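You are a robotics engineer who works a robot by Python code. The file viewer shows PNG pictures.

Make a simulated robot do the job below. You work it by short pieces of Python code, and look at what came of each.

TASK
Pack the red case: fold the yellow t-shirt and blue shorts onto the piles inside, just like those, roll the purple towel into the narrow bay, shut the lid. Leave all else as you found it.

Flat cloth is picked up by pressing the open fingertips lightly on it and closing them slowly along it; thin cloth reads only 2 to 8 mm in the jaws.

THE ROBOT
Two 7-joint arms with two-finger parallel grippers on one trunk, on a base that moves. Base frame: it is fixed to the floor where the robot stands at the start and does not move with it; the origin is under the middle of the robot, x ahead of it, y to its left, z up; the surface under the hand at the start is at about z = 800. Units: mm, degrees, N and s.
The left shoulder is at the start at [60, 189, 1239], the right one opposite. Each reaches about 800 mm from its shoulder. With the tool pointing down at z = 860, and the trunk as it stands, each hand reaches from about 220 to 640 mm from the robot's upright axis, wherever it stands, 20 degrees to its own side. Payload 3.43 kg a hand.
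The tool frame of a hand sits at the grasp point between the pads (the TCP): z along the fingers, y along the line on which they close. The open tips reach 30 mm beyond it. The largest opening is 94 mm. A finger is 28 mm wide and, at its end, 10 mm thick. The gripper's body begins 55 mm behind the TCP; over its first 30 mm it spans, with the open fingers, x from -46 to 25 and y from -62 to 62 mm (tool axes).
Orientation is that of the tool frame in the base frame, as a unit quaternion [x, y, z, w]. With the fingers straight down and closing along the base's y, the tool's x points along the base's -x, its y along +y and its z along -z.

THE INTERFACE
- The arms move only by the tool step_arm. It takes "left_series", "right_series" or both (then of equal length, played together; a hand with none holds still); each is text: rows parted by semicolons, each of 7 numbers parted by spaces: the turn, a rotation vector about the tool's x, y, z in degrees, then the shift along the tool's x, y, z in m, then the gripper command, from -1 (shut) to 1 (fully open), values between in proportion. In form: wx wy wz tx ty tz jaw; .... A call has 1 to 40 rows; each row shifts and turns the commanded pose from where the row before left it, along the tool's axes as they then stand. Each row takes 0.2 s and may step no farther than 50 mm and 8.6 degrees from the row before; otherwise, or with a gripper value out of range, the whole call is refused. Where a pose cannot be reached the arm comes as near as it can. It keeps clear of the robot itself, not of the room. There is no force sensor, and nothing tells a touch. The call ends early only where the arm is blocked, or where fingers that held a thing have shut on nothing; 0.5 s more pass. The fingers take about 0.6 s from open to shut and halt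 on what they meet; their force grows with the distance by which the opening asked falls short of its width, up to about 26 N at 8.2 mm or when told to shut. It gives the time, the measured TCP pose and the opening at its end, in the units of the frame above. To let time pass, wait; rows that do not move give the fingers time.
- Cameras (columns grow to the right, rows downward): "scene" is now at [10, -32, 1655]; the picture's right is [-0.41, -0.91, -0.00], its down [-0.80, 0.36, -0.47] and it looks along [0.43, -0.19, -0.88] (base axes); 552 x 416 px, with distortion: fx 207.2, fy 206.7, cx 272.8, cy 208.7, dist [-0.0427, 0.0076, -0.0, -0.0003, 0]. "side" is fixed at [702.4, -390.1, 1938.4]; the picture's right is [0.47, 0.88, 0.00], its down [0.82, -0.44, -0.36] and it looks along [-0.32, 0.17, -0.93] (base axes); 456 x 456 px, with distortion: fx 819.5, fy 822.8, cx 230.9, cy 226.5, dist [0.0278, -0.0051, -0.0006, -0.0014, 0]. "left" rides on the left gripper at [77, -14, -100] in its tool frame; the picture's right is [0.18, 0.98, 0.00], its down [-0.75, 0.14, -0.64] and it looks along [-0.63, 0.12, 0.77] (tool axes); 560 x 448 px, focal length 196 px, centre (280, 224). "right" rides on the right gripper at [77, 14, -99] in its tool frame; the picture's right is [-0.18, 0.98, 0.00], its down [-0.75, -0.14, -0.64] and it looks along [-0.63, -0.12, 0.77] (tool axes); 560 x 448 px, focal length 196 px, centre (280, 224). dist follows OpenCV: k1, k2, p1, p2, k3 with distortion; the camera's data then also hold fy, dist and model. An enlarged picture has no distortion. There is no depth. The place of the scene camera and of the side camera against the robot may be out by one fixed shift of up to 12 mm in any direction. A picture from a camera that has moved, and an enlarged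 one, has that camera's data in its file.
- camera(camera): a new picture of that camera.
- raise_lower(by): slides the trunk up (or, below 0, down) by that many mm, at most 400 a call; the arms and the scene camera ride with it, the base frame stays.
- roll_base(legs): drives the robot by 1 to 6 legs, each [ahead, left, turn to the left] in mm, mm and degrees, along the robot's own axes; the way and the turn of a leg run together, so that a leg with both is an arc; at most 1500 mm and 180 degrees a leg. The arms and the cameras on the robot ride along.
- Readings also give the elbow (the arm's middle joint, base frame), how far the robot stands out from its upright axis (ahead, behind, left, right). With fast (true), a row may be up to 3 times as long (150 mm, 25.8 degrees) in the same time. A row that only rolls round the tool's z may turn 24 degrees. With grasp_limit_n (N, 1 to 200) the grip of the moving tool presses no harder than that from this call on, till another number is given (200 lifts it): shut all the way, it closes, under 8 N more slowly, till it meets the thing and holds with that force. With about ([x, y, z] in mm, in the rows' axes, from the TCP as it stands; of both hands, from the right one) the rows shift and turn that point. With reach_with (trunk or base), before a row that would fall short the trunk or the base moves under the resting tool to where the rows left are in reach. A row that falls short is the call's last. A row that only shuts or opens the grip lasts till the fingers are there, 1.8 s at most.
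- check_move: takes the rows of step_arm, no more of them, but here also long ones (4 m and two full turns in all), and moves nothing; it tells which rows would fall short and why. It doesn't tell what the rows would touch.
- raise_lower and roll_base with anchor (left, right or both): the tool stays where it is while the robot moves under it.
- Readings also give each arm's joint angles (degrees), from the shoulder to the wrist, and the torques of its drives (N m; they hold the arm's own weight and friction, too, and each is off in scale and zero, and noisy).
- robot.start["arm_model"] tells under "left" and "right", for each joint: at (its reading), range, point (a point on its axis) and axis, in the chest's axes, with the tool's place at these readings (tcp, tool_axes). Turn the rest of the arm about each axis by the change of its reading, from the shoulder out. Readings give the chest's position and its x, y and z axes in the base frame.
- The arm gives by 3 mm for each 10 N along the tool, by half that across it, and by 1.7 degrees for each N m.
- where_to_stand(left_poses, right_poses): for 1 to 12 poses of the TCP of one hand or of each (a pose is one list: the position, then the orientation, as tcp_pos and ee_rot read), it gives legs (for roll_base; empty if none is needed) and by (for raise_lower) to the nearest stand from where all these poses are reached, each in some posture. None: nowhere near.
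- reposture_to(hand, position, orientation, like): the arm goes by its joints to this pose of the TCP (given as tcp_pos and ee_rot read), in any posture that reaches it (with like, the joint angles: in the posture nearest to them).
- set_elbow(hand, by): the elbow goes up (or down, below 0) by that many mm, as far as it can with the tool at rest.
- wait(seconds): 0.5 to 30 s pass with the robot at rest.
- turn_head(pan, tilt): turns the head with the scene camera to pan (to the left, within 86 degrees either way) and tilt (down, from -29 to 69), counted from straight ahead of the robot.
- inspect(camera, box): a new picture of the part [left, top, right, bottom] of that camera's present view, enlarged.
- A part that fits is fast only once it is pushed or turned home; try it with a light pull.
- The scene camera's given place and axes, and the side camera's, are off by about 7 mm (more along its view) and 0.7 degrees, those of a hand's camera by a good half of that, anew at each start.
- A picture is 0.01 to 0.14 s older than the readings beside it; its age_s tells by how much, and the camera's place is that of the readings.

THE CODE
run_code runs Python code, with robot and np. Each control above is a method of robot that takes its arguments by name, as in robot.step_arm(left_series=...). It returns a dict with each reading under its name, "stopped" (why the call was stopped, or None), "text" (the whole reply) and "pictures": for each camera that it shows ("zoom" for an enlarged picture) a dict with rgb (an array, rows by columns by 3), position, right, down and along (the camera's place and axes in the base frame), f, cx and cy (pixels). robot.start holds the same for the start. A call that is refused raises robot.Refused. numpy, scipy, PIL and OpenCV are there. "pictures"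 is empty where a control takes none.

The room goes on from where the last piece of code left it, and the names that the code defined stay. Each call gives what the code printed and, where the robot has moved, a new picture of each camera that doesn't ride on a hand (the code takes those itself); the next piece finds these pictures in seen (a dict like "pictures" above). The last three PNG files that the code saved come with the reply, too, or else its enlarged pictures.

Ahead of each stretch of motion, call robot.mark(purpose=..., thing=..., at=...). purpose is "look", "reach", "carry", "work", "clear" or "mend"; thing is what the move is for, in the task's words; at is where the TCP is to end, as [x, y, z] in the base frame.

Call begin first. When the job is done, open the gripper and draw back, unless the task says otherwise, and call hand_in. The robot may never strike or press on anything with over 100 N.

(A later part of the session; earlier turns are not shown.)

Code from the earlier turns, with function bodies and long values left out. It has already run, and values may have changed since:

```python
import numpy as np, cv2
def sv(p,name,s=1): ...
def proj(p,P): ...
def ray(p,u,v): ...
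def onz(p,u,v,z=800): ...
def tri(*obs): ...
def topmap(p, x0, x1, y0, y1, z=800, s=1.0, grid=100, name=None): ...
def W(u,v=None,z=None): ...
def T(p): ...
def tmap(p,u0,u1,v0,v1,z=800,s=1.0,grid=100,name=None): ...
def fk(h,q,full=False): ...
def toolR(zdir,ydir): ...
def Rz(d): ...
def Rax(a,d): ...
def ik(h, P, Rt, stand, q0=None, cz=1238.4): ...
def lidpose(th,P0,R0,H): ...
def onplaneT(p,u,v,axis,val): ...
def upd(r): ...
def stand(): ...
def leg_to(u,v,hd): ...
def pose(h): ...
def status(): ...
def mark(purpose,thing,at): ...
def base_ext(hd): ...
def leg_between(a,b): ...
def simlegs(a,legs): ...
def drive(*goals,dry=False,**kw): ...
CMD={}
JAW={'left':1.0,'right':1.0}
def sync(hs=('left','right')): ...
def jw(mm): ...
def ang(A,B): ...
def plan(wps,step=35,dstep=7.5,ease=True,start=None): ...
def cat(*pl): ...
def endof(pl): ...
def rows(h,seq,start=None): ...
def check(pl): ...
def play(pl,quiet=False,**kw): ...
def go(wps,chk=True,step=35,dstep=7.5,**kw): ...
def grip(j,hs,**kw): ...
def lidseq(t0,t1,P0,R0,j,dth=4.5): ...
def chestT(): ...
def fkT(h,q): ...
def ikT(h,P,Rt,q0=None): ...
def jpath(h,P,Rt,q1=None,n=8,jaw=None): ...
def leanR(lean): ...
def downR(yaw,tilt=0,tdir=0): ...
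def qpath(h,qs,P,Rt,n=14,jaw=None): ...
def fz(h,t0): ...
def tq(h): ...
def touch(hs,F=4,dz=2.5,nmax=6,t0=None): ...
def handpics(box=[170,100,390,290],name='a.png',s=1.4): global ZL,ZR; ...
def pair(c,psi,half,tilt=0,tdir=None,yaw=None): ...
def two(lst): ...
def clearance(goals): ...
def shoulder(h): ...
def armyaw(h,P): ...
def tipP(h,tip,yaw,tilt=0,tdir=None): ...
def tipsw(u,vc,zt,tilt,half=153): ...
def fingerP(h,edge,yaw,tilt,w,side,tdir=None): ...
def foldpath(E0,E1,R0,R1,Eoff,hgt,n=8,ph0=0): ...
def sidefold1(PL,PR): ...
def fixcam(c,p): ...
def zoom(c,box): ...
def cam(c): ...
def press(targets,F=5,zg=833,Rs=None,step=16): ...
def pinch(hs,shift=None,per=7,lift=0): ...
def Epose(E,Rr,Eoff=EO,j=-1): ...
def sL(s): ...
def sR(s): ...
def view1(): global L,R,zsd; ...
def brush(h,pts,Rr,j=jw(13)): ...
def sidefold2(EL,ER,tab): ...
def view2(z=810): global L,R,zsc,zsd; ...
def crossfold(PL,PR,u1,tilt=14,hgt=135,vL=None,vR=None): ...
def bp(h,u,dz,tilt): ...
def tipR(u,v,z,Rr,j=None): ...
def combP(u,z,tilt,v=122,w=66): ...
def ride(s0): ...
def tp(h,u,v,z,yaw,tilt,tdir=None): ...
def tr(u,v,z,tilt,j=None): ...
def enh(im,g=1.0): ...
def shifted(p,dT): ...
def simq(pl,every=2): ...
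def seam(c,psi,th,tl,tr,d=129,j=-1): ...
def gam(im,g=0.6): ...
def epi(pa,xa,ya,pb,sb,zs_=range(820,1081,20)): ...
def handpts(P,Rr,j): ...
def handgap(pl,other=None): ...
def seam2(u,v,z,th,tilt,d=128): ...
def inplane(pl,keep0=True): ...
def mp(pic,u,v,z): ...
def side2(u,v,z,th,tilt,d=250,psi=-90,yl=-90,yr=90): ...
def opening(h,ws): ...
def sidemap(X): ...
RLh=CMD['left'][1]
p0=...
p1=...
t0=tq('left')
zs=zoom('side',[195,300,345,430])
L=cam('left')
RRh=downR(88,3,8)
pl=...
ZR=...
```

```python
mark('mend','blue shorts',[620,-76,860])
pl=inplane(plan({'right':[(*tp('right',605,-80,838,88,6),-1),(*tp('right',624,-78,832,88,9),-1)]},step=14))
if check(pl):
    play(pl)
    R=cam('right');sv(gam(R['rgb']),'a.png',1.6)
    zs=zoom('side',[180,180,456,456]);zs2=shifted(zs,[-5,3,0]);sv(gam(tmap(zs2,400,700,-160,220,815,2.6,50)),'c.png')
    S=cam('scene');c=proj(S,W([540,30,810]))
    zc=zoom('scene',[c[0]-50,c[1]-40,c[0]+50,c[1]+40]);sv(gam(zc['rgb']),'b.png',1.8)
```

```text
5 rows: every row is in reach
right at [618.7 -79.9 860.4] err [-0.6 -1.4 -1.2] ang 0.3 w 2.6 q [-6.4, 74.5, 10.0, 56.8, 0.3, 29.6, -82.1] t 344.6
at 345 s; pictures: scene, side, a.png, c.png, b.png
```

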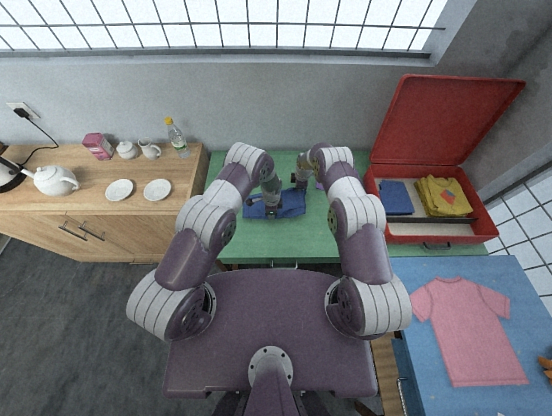

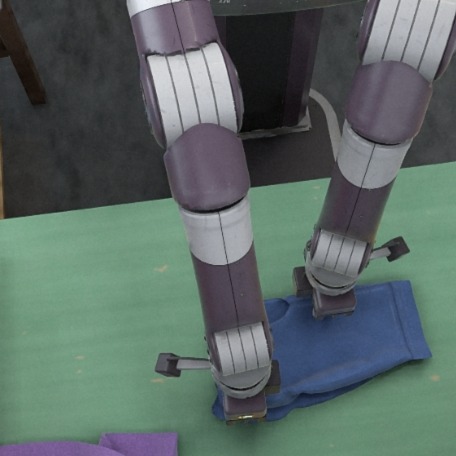

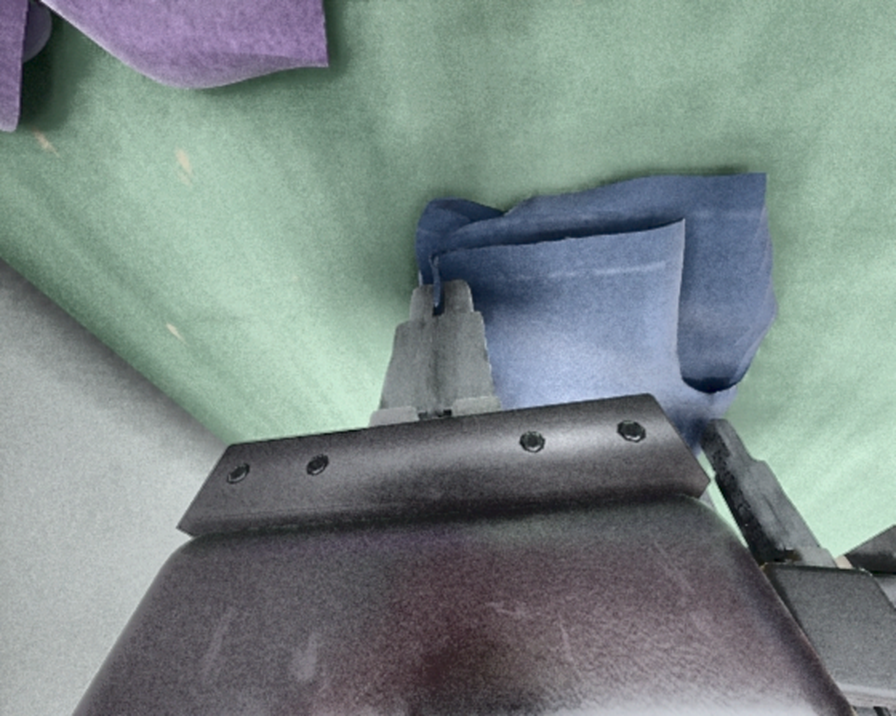

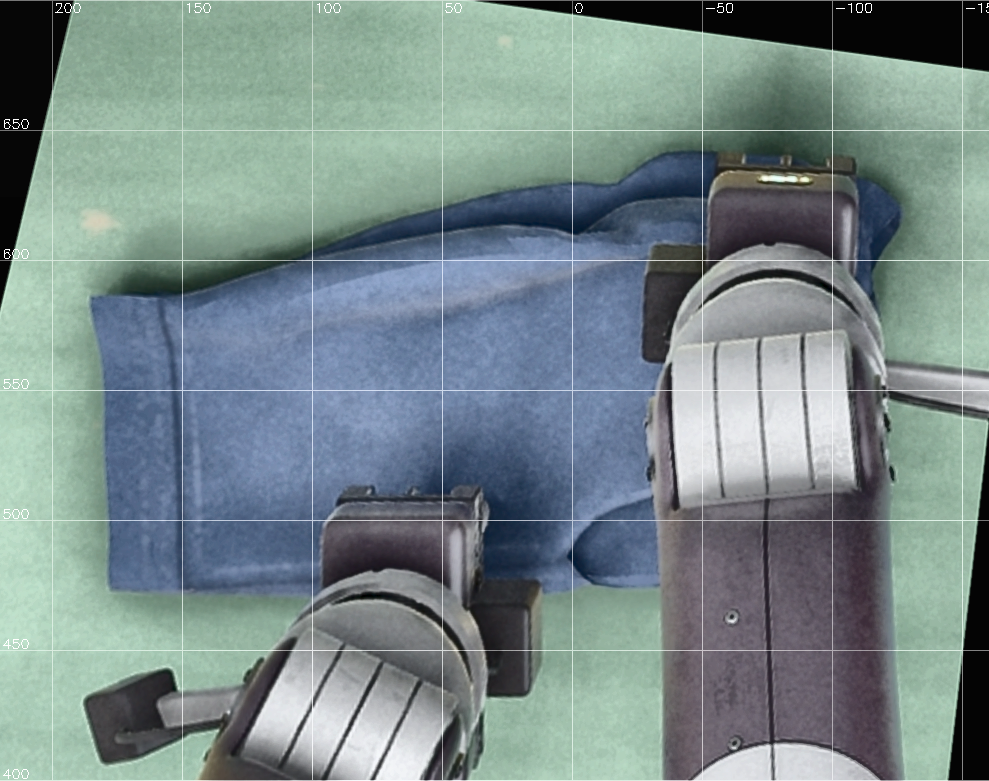

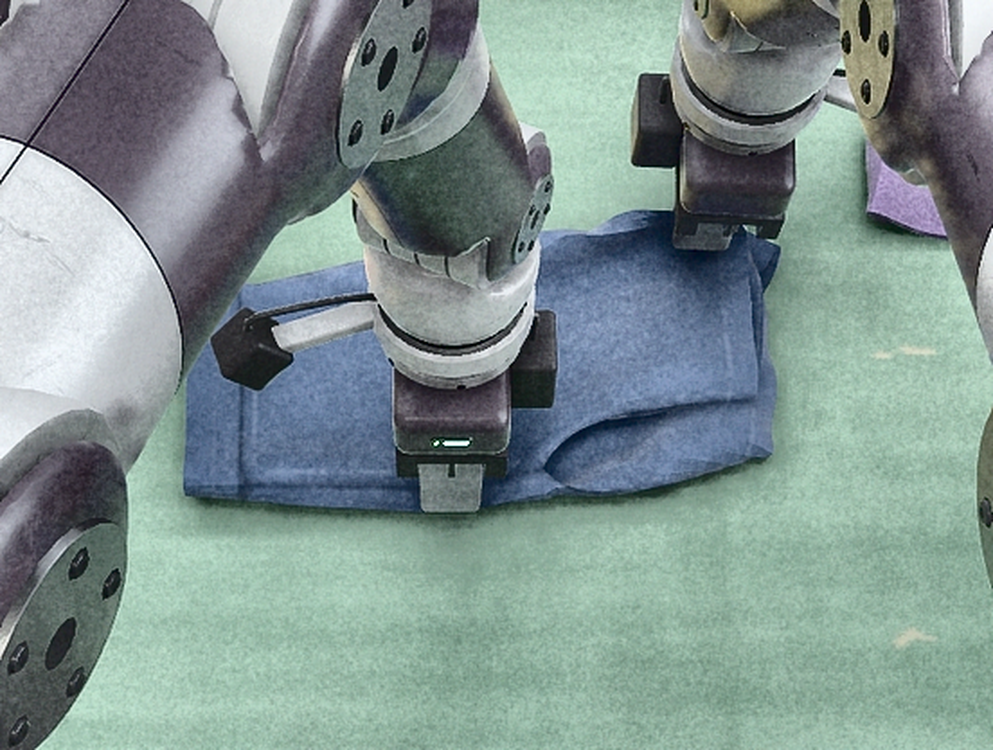

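```python
RRh=CMD['right'][1];RLh=CMD['left'][1]
p0={'right':[(CMD['right'][0]+[2,0,-3],RRh,jw(16)),(CMD['right'][0]+[12,0,-1],RRh,jw(26)),(CMD['right'][0]+[26,0,10],RRh,jw(30))],'left':[(CMD['left'][0],RLh,JAW['left'])]*2+[(CMD['left'][0]+[0,0,8],RLh,JAW['left'])]}
p1=inplane(plan({'right':[(*tp('right',645,-76,880,80,14),jw(44)),(*tp('right',600,-45,915,42,10),jw(60)),(*tp('right',552,-2,905,0,4),jw(66))],
  'left':[(*tp('left',486,70,865,-90,0),jw(30)),(*tp('left',490,160,925,-90,0),jw(50)),(*tp('left',500,260,950,-90,0),jw(60))]},step=35,dstep=8,start=endof(p0)))
pl=cat(p0,p1);print(handgap(pl))
mark('reach','blue shorts',pl['right'][-1][0])
if check(pl):
    play(pl)
    R=cam('right');sv(gam(R['rgb']),'a.png',1.6)
    sv(gam(tmap(R,430,700,-160,220,818,2.6,50)),'c.png')
    S=cam('scene');c=proj(S,W([540,30,810]))
    zc=zoom('scene',[c[0]-50,c[1]-40,c[0]+50,c[1]+40]);sv(gam(zc['rgb']),'b.png',1.8)
```

```text
[50, 55, 63, 64, 67, 73, 79, 85, 92, 99, 108, 118, 128, 138, 148, 152]
16 rows: every row is in reach
right at [549.6  -3.2 934.5] err [-0.3 -0.6 -0.4] ang 0.1 w 64.4 q [-16.1, 55.0, 15.5, 74.4, 0.1, 30.9, 16.0] t 348.8
left at [500.8 258.4 980.5] err [ 0.8 -1.6  0.5] ang 0.2 w 60.7 q [2.8, 47.1, 5.1, 99.7, 0.2, 28.0, -93.1] t 348.8
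at 349 s; pictures: scene, side, a.png, c.png, b.png
```

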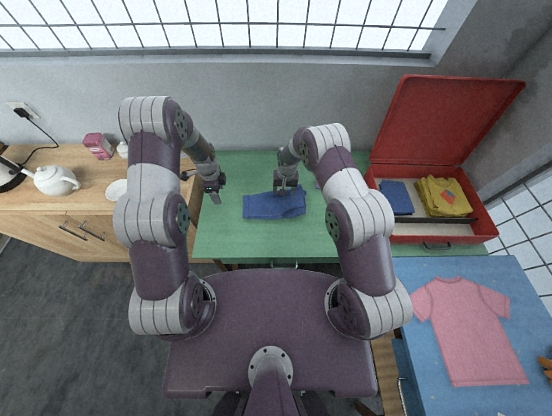

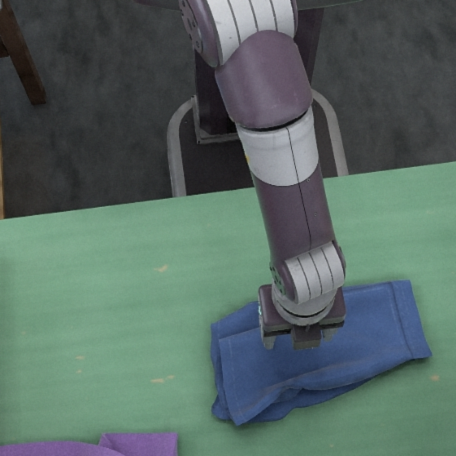

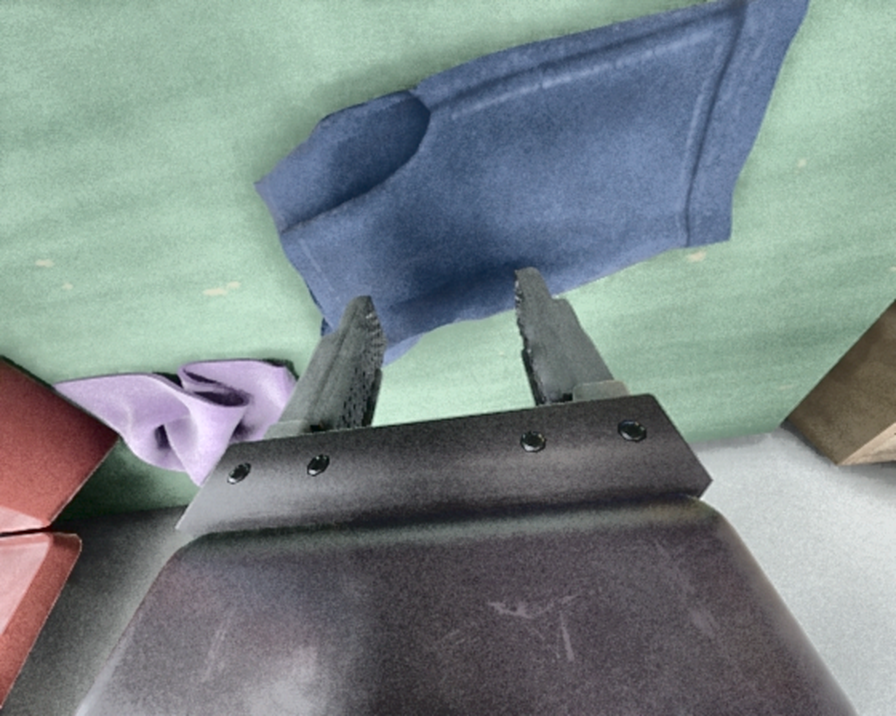

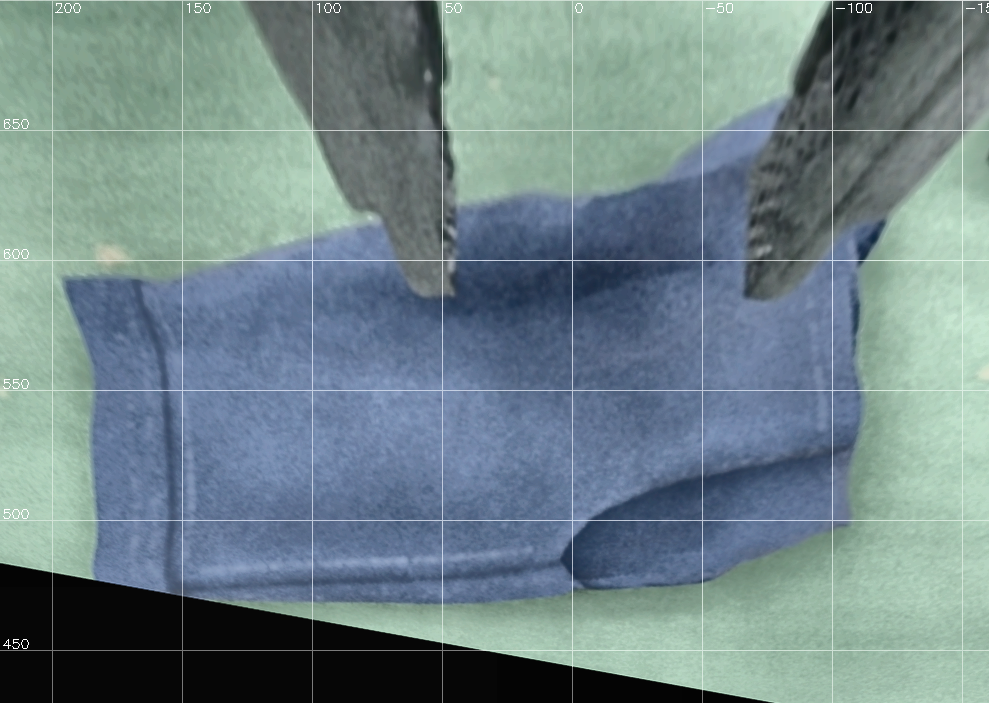

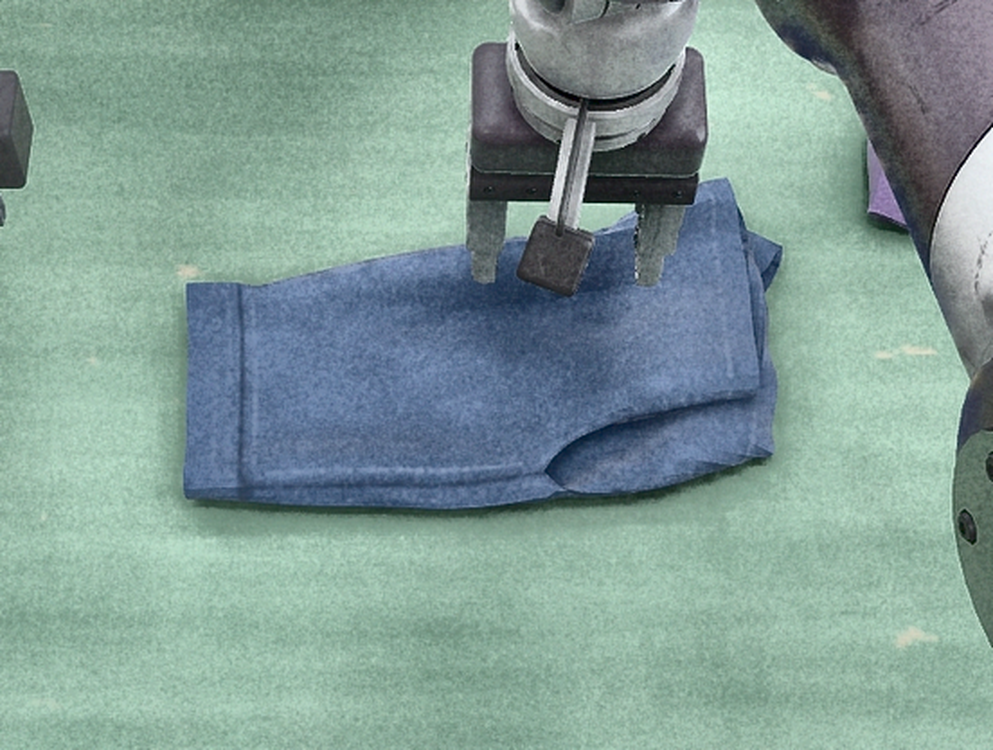

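```python
mark('reach','blue shorts',[552,4,838])
go({'right':[([552,4,880],downR(1),jw(66))]},step=30,quiet=True)
press({'right':(552,4)},F=5,zg=840)
pinch(['right'],per=9)
R=cam('right');sv(gam(R['rgb']),'a.png',1.6)
S=cam('scene');c=proj(S,W([540,30,810]))
zc=zoom('scene',[c[0]-50,c[1]-40,c[0]+50,c[1]+40]);sv(gam(zc['rgb']),'b.png',1.8)
```

```text
4 rows: every row is in reach
{'right': 'cmd 840.0 err 0.3 F 3.1'}
{'right': 'cmd 837.3 err 1.8 F 7.0'}
right at [553.    3.9 839.7] err [ 1.  -0.1  2.4] ang 0.5 w 11.2 q [-16.7, 75.4, 12.6, 57.6, 0.5, 34.2, 14.9] t 355.0
at 355 s; pictures: scene, side, a.png, b.png
```

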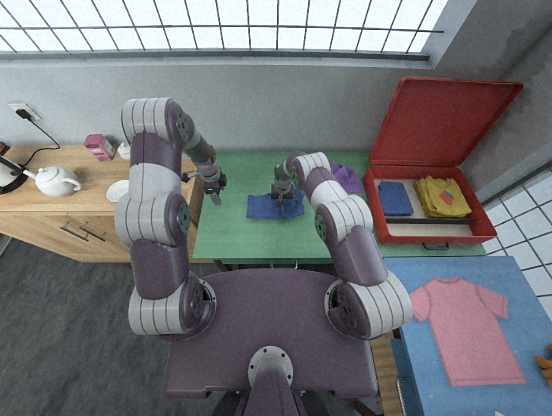

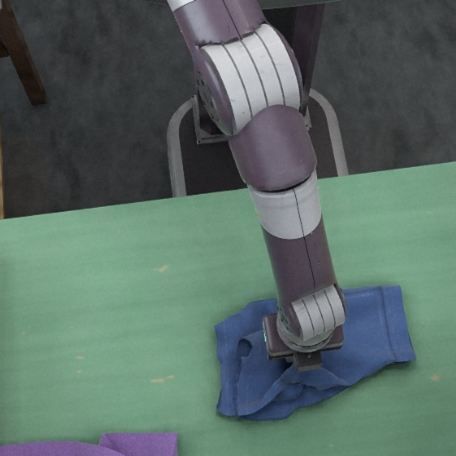

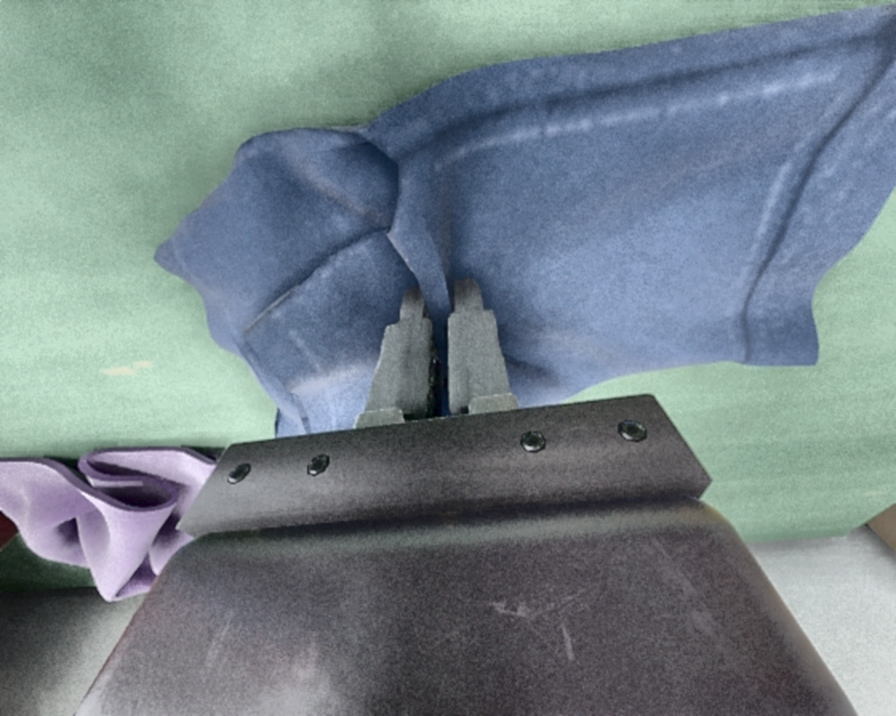

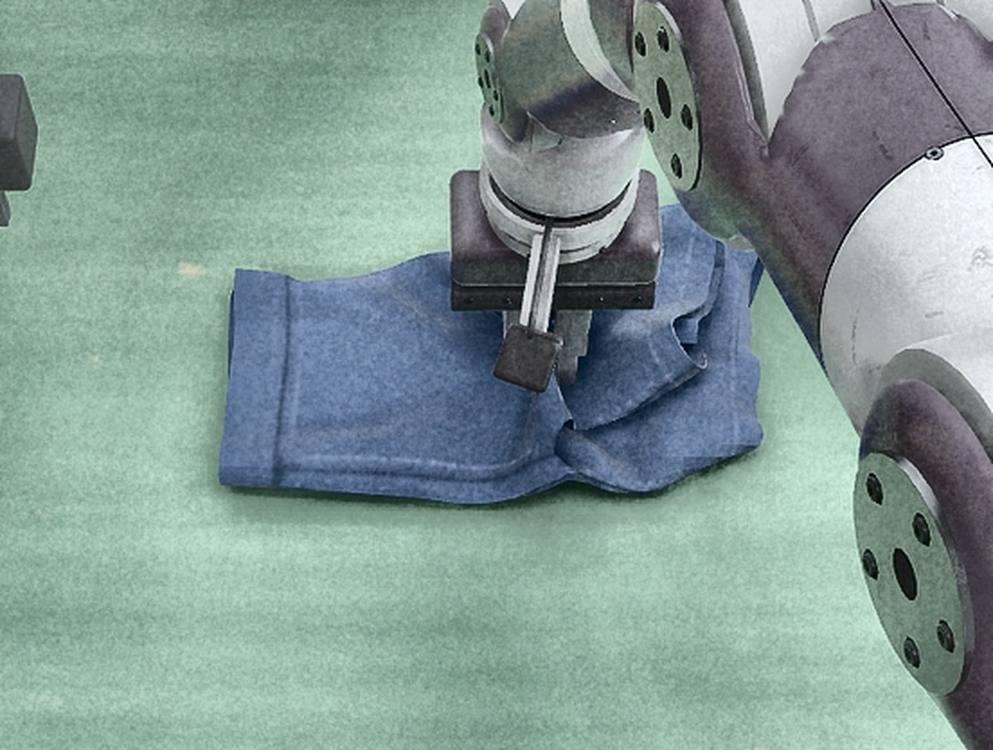

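```python
mark('carry','blue shorts',[552,-10,1020])
pl=inplane(plan({'right':[(*tp('right',552,2,860,0,0),-1),(*tp('right',548,-10,990,0,0),-1)]},step=28))
if check(pl):
    play(pl)
    R=cam('right');L=cam('left');sv(np.hstack([gam(L['rgb']),gam(R['rgb'])]),'a.png',1.5)
    S=cam('scene');c=proj(S,W([545,0,900]))
    zc=zoom('scene',[c[0]-40,c[1]-32,c[0]+40,c[1]+32]);sv(gam(zc['rgb']),'b.png',1.8)
    zs=zoom('side',[190,250,400,456]);sv(gam(zs['rgb']),'c.png',2)
```

```text
8 rows: every row is in reach
right at [ 546.9  -10.8 1019.8] err [-1.1 -0.8 -0.2] ang 0.6 w 10.6 q [-15.3, 47.0, 12.9, 76.0, 0.5, 43.9, 14.6] t 357.0
at 358 s; pictures: scene, side, a.png, b.png, c.png
```

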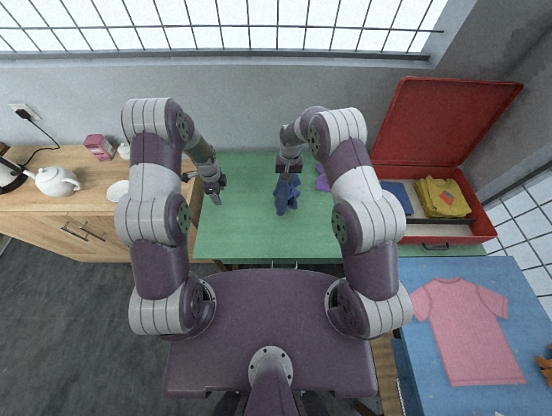

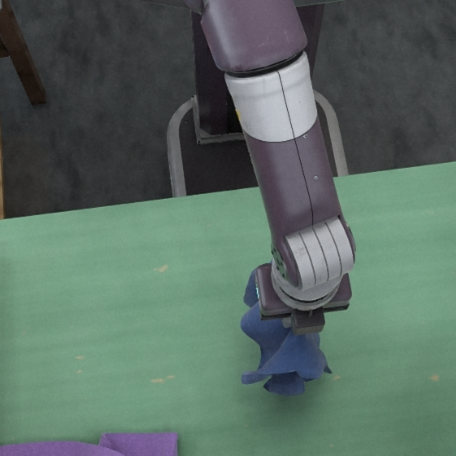

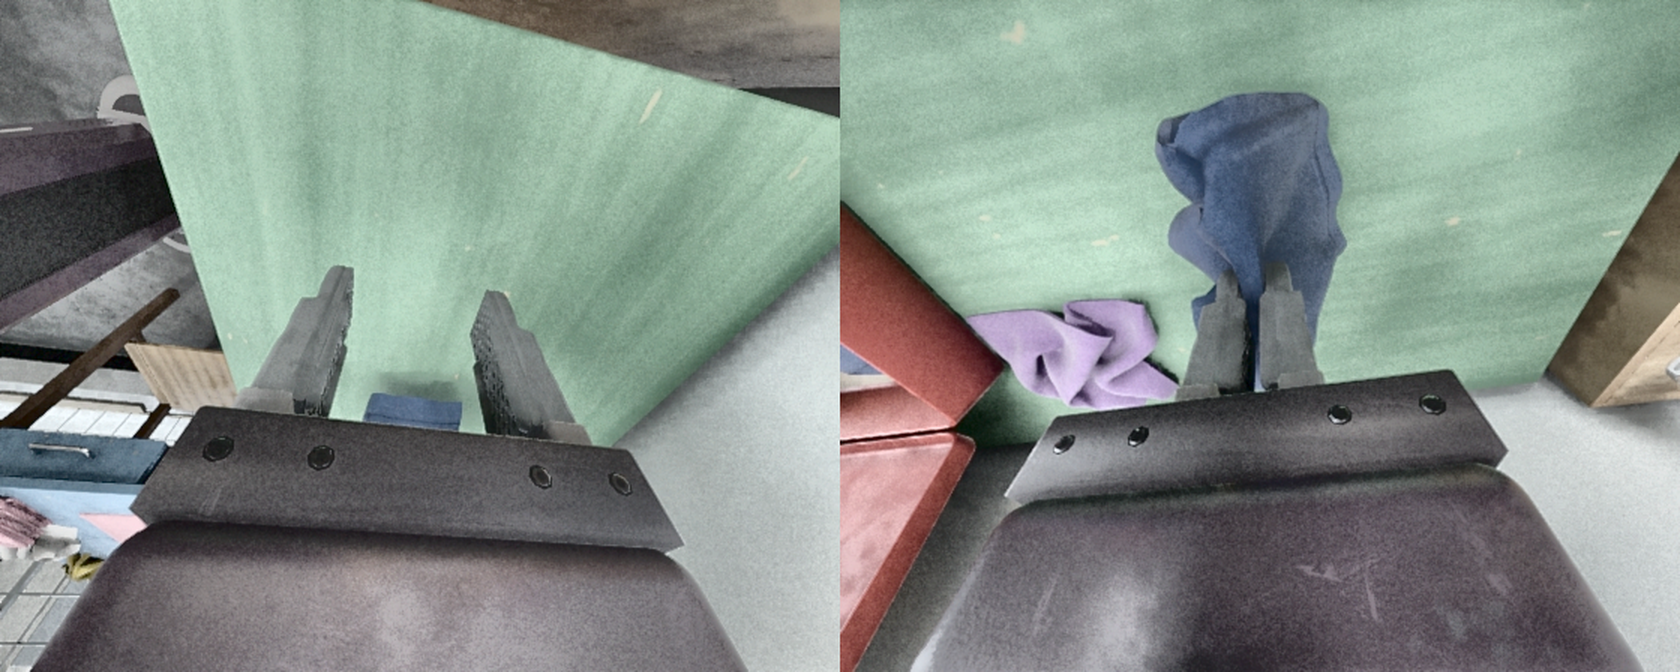

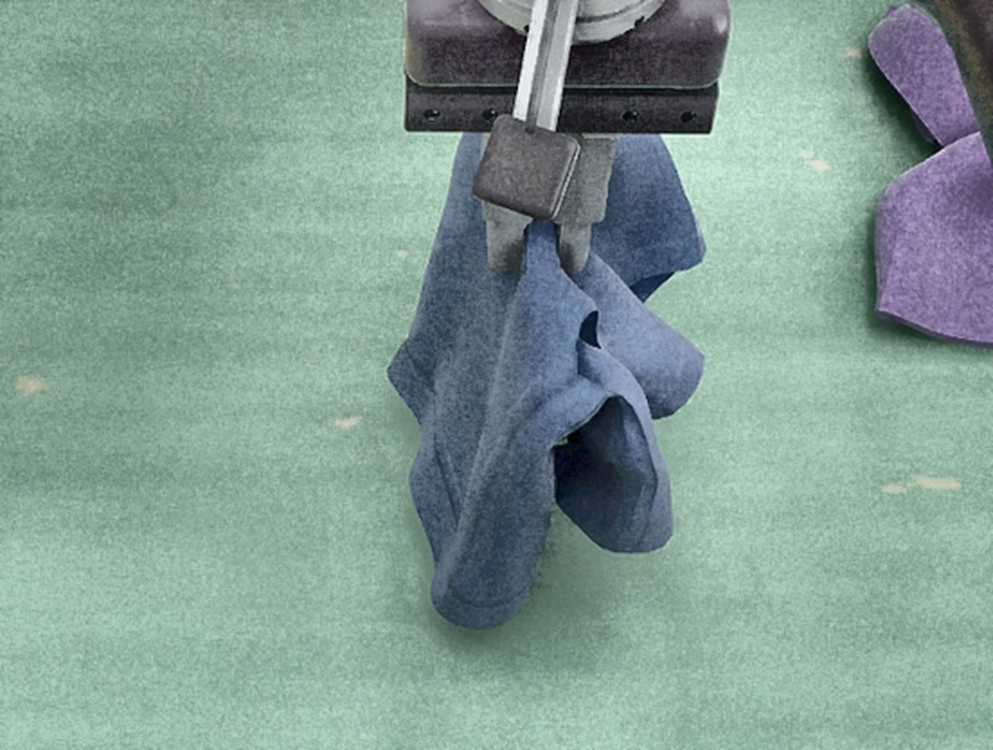

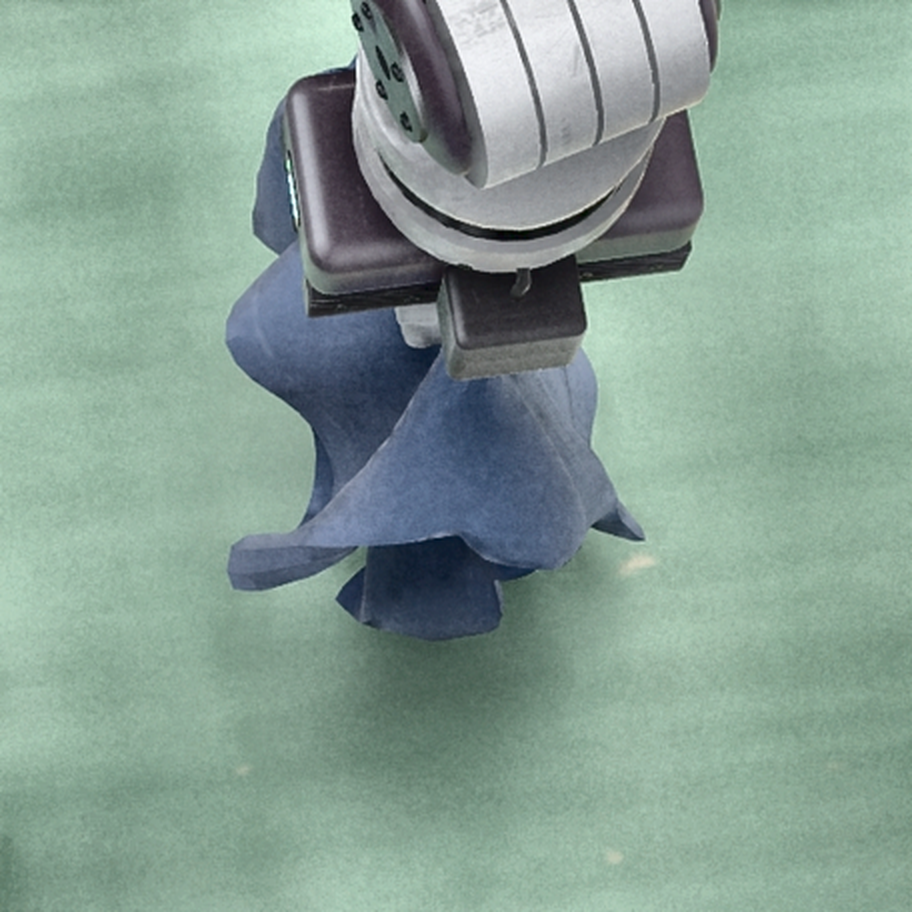

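```python
mark('carry','blue shorts',[572,-300,1090])
pl=inplane(plan({'right':[(*tp('right',492,-30,1062,0,4),-1)]},step=30))
if check(pl):
    play(pl);print(clearance([(100,-213,0)]))
    drive((100,-213,0));sync()
    S=cam('scene');c=proj(S,W([570,-540,830]))
    zc=zoom('scene',[c[0]-50,c[1]-40,c[0]+50,c[1]+40]);zc2=shifted(zc,[8,-12,0]);sv(gam(tmap(zc2,400,760,-760,-380,826,2.4,50)),'b.png')
    R=cam('right');sv(gam(R['rgb']),'a.png',1.6)
```

```text
5 rows: every row is in reach
right at [ 490.3  -31.5 1091.2] err [ 0.4 -1.  -0.7] ang 0.4 w 10.6 q [-14.6, 26.2, 16.7, 94.9, 0.3, 38.3, 14.0] t 360.1
{'left leg': 116, 'blue leg': 46}
('umax 328 vmin -420 vmax 249', array([ 100., -213.]), 4.2500725161431774e-17)
t 362.7 stand [  99.5 -204.9    0. ] chest z 1238.2
left [581.5   4.  981. ] z [0.0, -0.0, -1.0] y [1.0, 0.0, 0.0] w 60.7 q [2.7, 48.2, 5.0, 99.5, 0.2, 27.1, -93.0]
right [ 572.1 -285.6 1091.6] z [0.07, 0.02, -1.0] y [-0.01, 1.0, 0.02] w 10.6 q [-14.6, 26.0, 16.7, 95.1, 0.3, 38.2, 14.0]
at 363 s; pictures: scene, side, b.png, a.png
```

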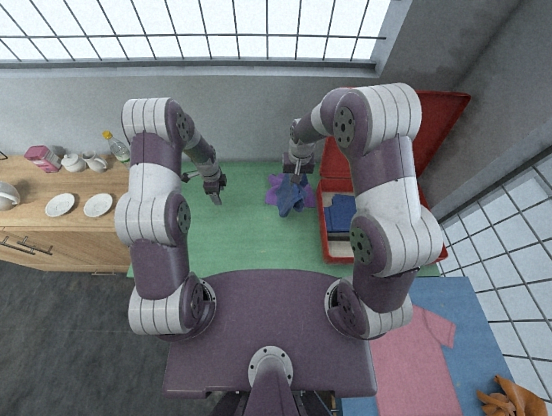

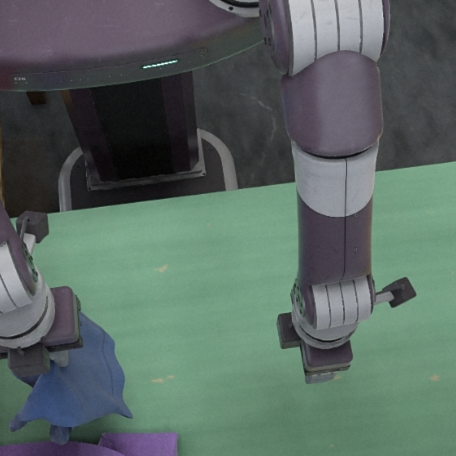

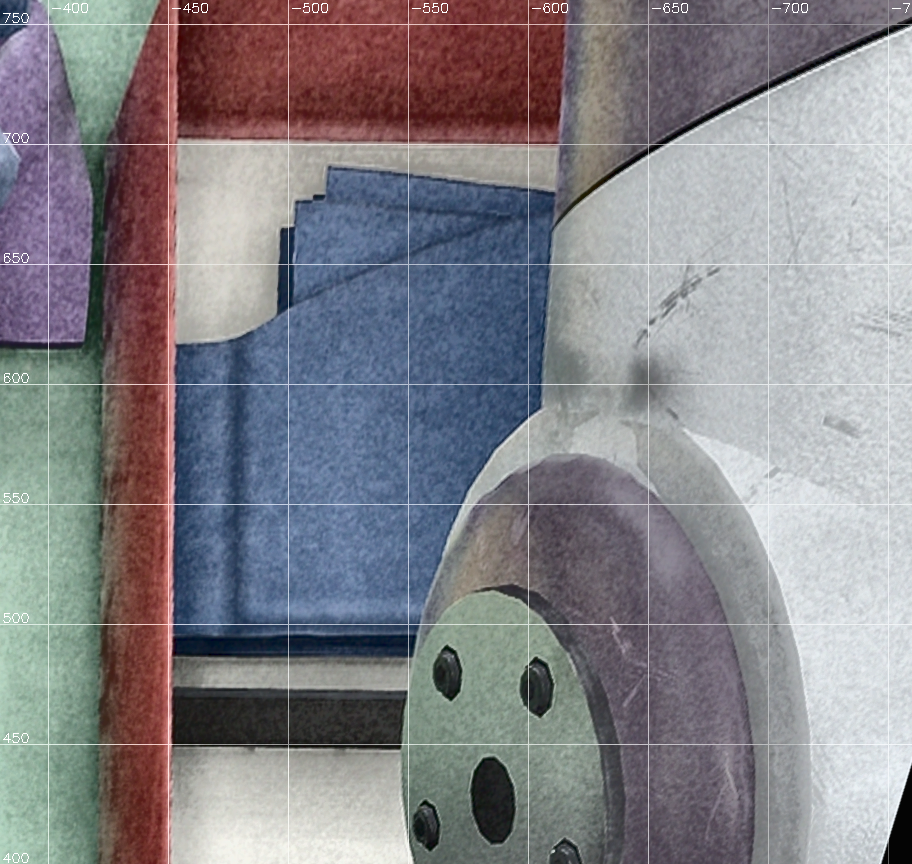

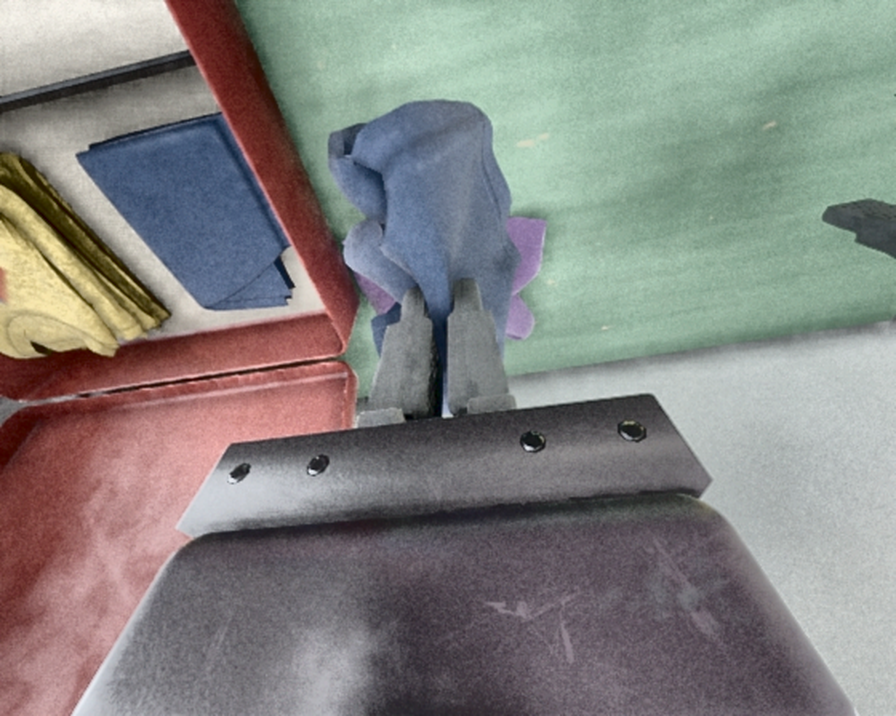

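```python
ZR=zoom('right',[0,0,240,240])
sv(np.hstack([gam(tmap(ZR,400,760,-740,-380,826,1.9,50)),gam(tmap(ZR,400,760,-740,-380,897,1.9,50))]),'a.png')
```

```text
at 363 s; pictures: a.png
```

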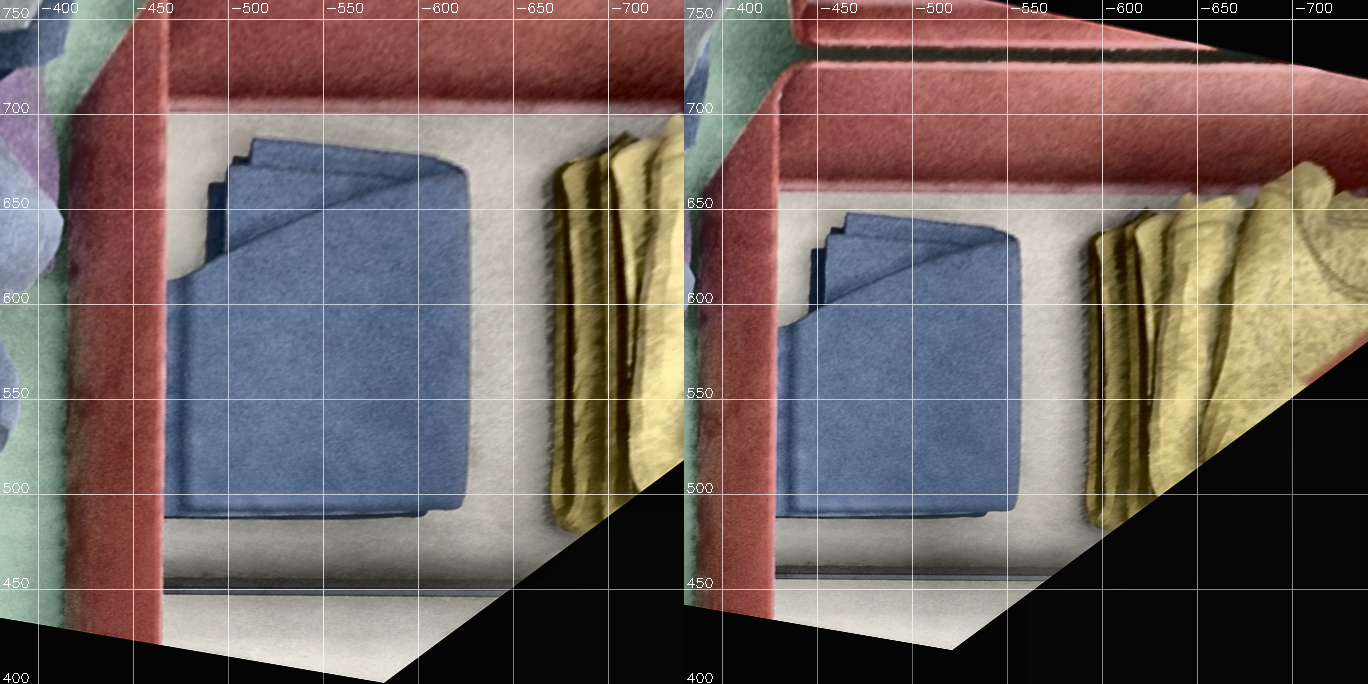

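```python
def tr(u,v,z,t,yaw=0): return tipR(u,v,z,downR(yaw,t,90),-1)
wp=[tr(574,-325,1005,2),tr(573,-385,955,5),tr(572,-440,930,8),tr(572,-495,905,11),tr(572,-548,880,14),tr(572,-597,856,16)]
pl=plan({'right':wp},step=24)
mark('carry','blue shorts',wp[-1][0])
if check(pl):
    play(pl)
    R=cam('right');sv(gam(R['rgb']),'a.png',1.6)
    S=cam('scene');c=proj(S,W([570,-520,840]))
    zc=zoom('scene',[c[0]-40,c[1]-32,c[0]+40,c[1]+32]);sv(gam(zc['rgb']),'b.png',1.8)
```

```text
18 rows: every row is in reach
right at [ 571.4 -605.3  885.3] err [-0.6 -0.   0.5] ang 0.3 w 9.6 q [33.2, 65.9, 17.7, 61.8, 18.9, 45.0, -47.6] t 367.4
at 368 s; pictures: scene, side, a.png, b.png
```

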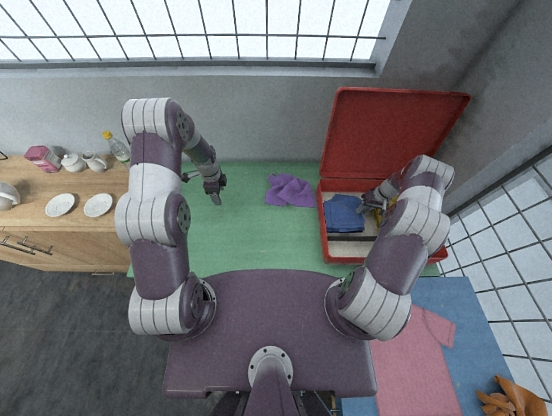

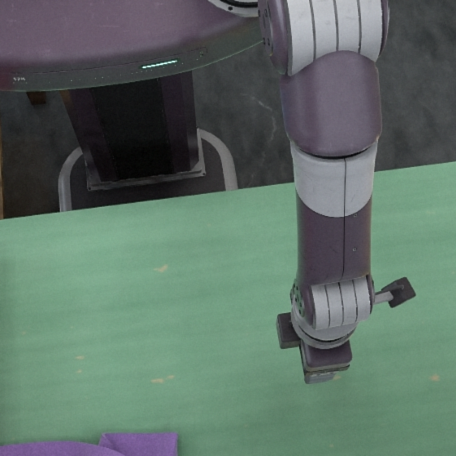

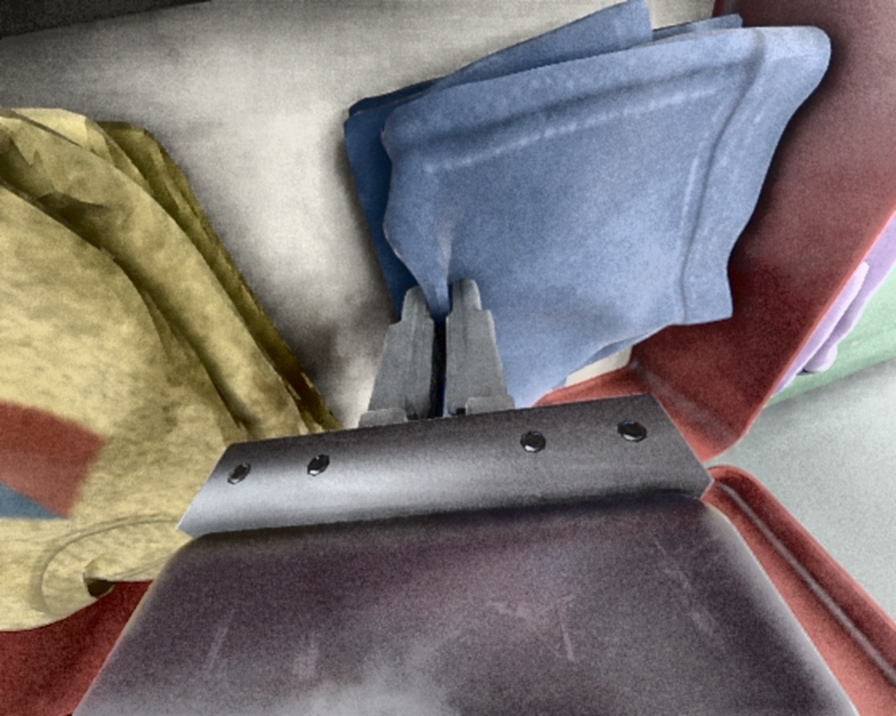

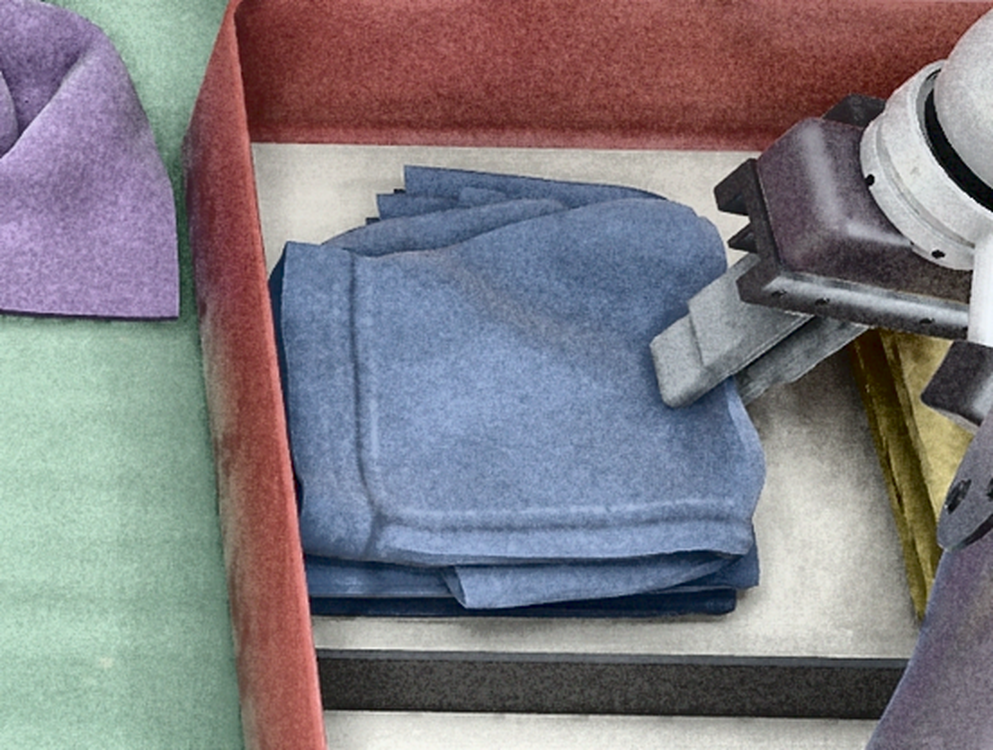

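```python
zc2=shifted(zc,[8,-10,0])
for n,a,b in [('band far corner',(730,320),(287,243)),('seam junction',(762,62),(380,520)),('band far seam',(686,323),(355,255)),('near fold corner',(385,130),(752,540)),('leg inner',(645,3),(465,606)),('pile corner',(346,122),(757,585))]:
    X,e=tri((R,a[0]/1.6,a[1]/1.6),(zc2,b[0]/1.8,b[1]/1.8));print(n,T(X),e)
```

```text
band far corner [ 616.7 -444.8  881.5] [0.3, 0.3]
seam junction [ 505.3 -467.8  869.4] [0.3, 0.3]
band far seam [ 612.5 -470.8  878. ] [1.2, 1.2]
near fold corner [ 499.  -603.6  866. ] [0.9, 0.9]
leg inner [ 481.7 -501.3  846.7] [0.0, 0.0]
pile corner [ 494.2 -614.3  838.5] [0.0, 0.0]
at 368 s; pictures: none, as the robot has not moved
```

```python
wp=[tr(571,-608,846,16)]
P,Rr,_=wp[0]
mark('carry','blue shorts',P)
play(plan({'right':wp},step=12),quiet=True)
mark('clear','blue shorts',[572,-590,950])
p0={'right':[(P,Rr,jw(20)),(P-6*Rr[:,2],Rr,jw(34))]}
p1=plan({'right':[(P-40*Rr[:,2],Rr,jw(40)),tipR(565,-590,935,downR(0,4,90),jw(60))]},step=30,start=endof(p0))
play(cat(p0,p1))
R=cam('right');sv(gam(R['rgb']),'a.png',1.6)
S=cam('scene');c=proj(S,W([570,-520,840]))
zc=zoom('scene',[c[0]-40,c[1]-32,c[0]+40,c[1]+32]);sv(gam(zc['rgb']),'b.png',1.8)
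```

```text
right at [ 564.8 -593.   964.1] err [-0.2 -0.9 -0.8] ang 0.2 w 60.7 q [28.0, 46.2, 21.9, 78.1, 6.6, 35.7, -33.1] t 370.6
at 371 s; pictures: scene, side, a.png, b.png
```

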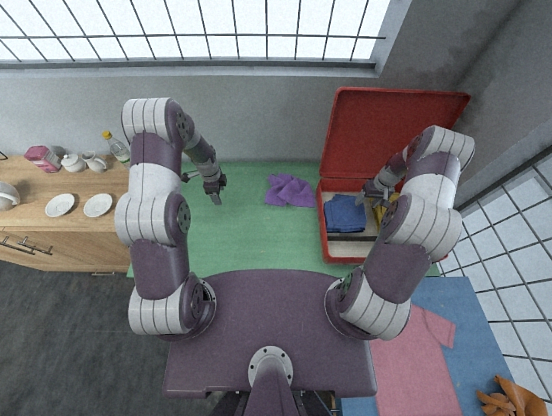

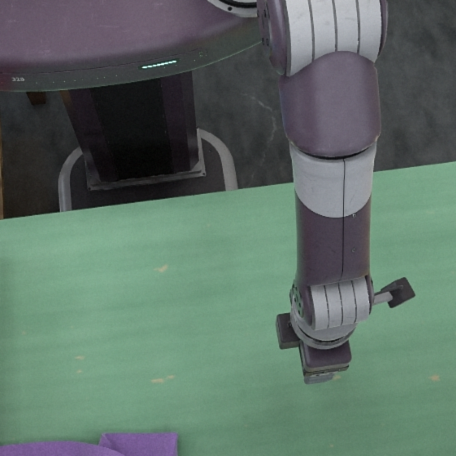

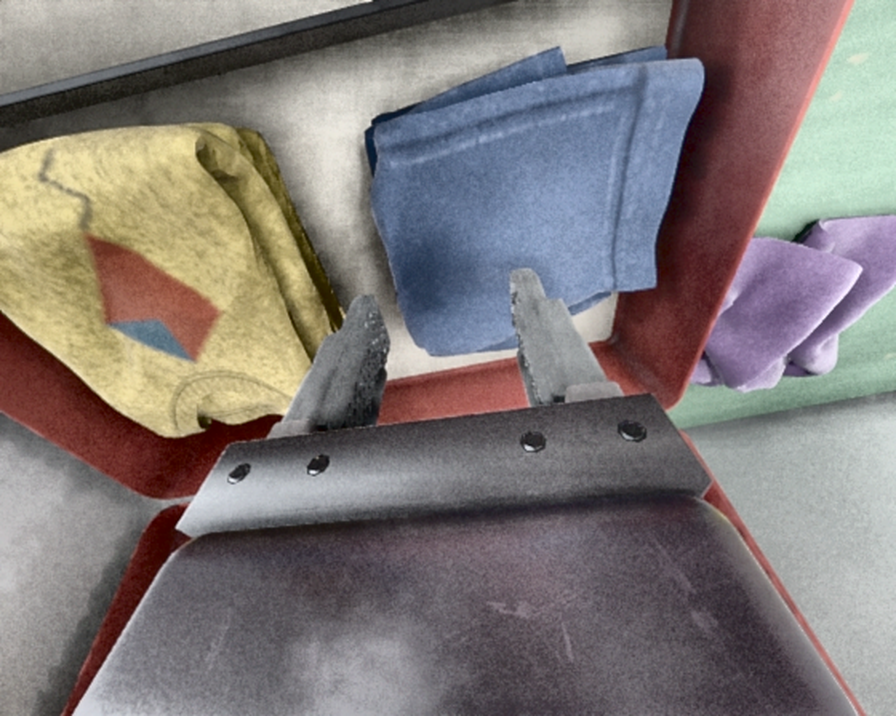

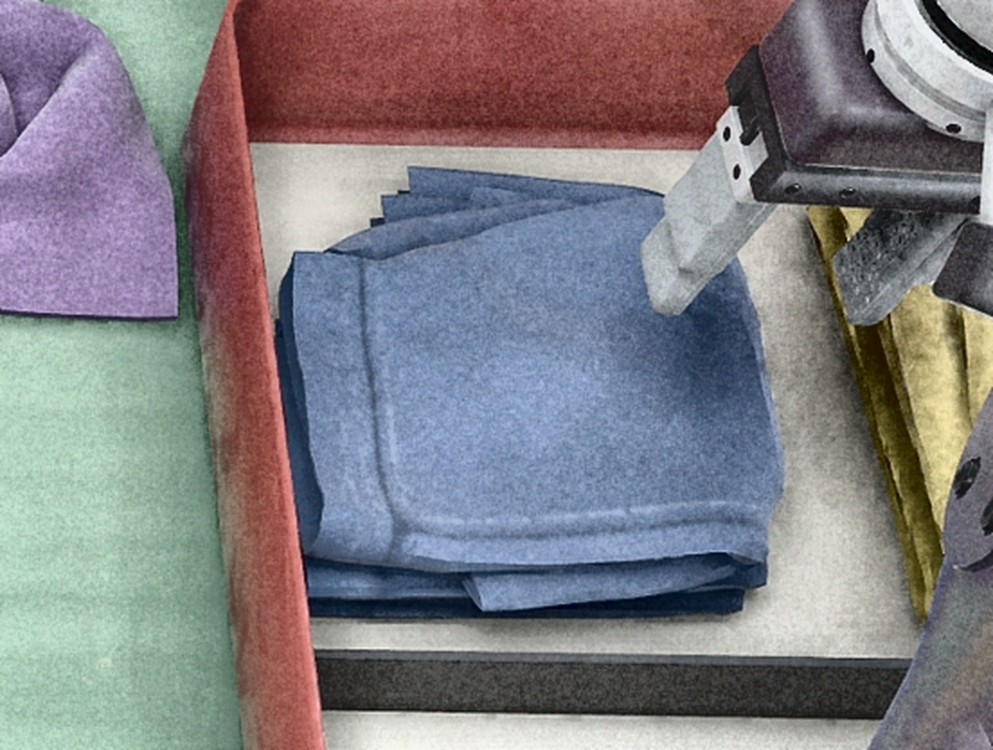

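```python
zc2=shifted(zc,[8,-10,0])
for n,a,b in [('band far corner',(656,288),(296,253)),('seam junction',(640,85),(400,525)),('band far seam',(614,291),(361,258)),('near fold corner',(374,128),(767,548)),('leg inner',(559,47),(482,610)),('pile corner',(366,130),(764,583)),('band near',(702,66),(312,548))]:
    X,e=tri((R,a[0]/1.6,a[1]/1.6),(zc2,b[0]/1.8,b[1]/1.8));print(n,T(X),e)
ZR=zoom('right',[215,10,460,240]);sv(gam(ZR['rgb']),'a.png',1.8)
L=cam('left');sv(gam(L['rgb']),'b.png',1.2)
```

```text
band far corner [ 613.1 -448.6  879.6] [0.5, 0.5]
seam junction [ 502.1 -475.6  869.3] [1.6, 1.6]
band far seam [ 613.  -474.6  874.8] [1.3, 1.3]
near fold corner [ 493.7 -607.   870.3] [1.3, 1.3]
leg inner [ 479.9 -508.2  845.8] [0.7, 0.7]
pile corner [ 493.9 -616.3  840.8] [0.1, 0.1]
band near [ 498.6 -443.6  862.7] [1.0, 1.0]
at 371 s; pictures: a.png, b.png
```

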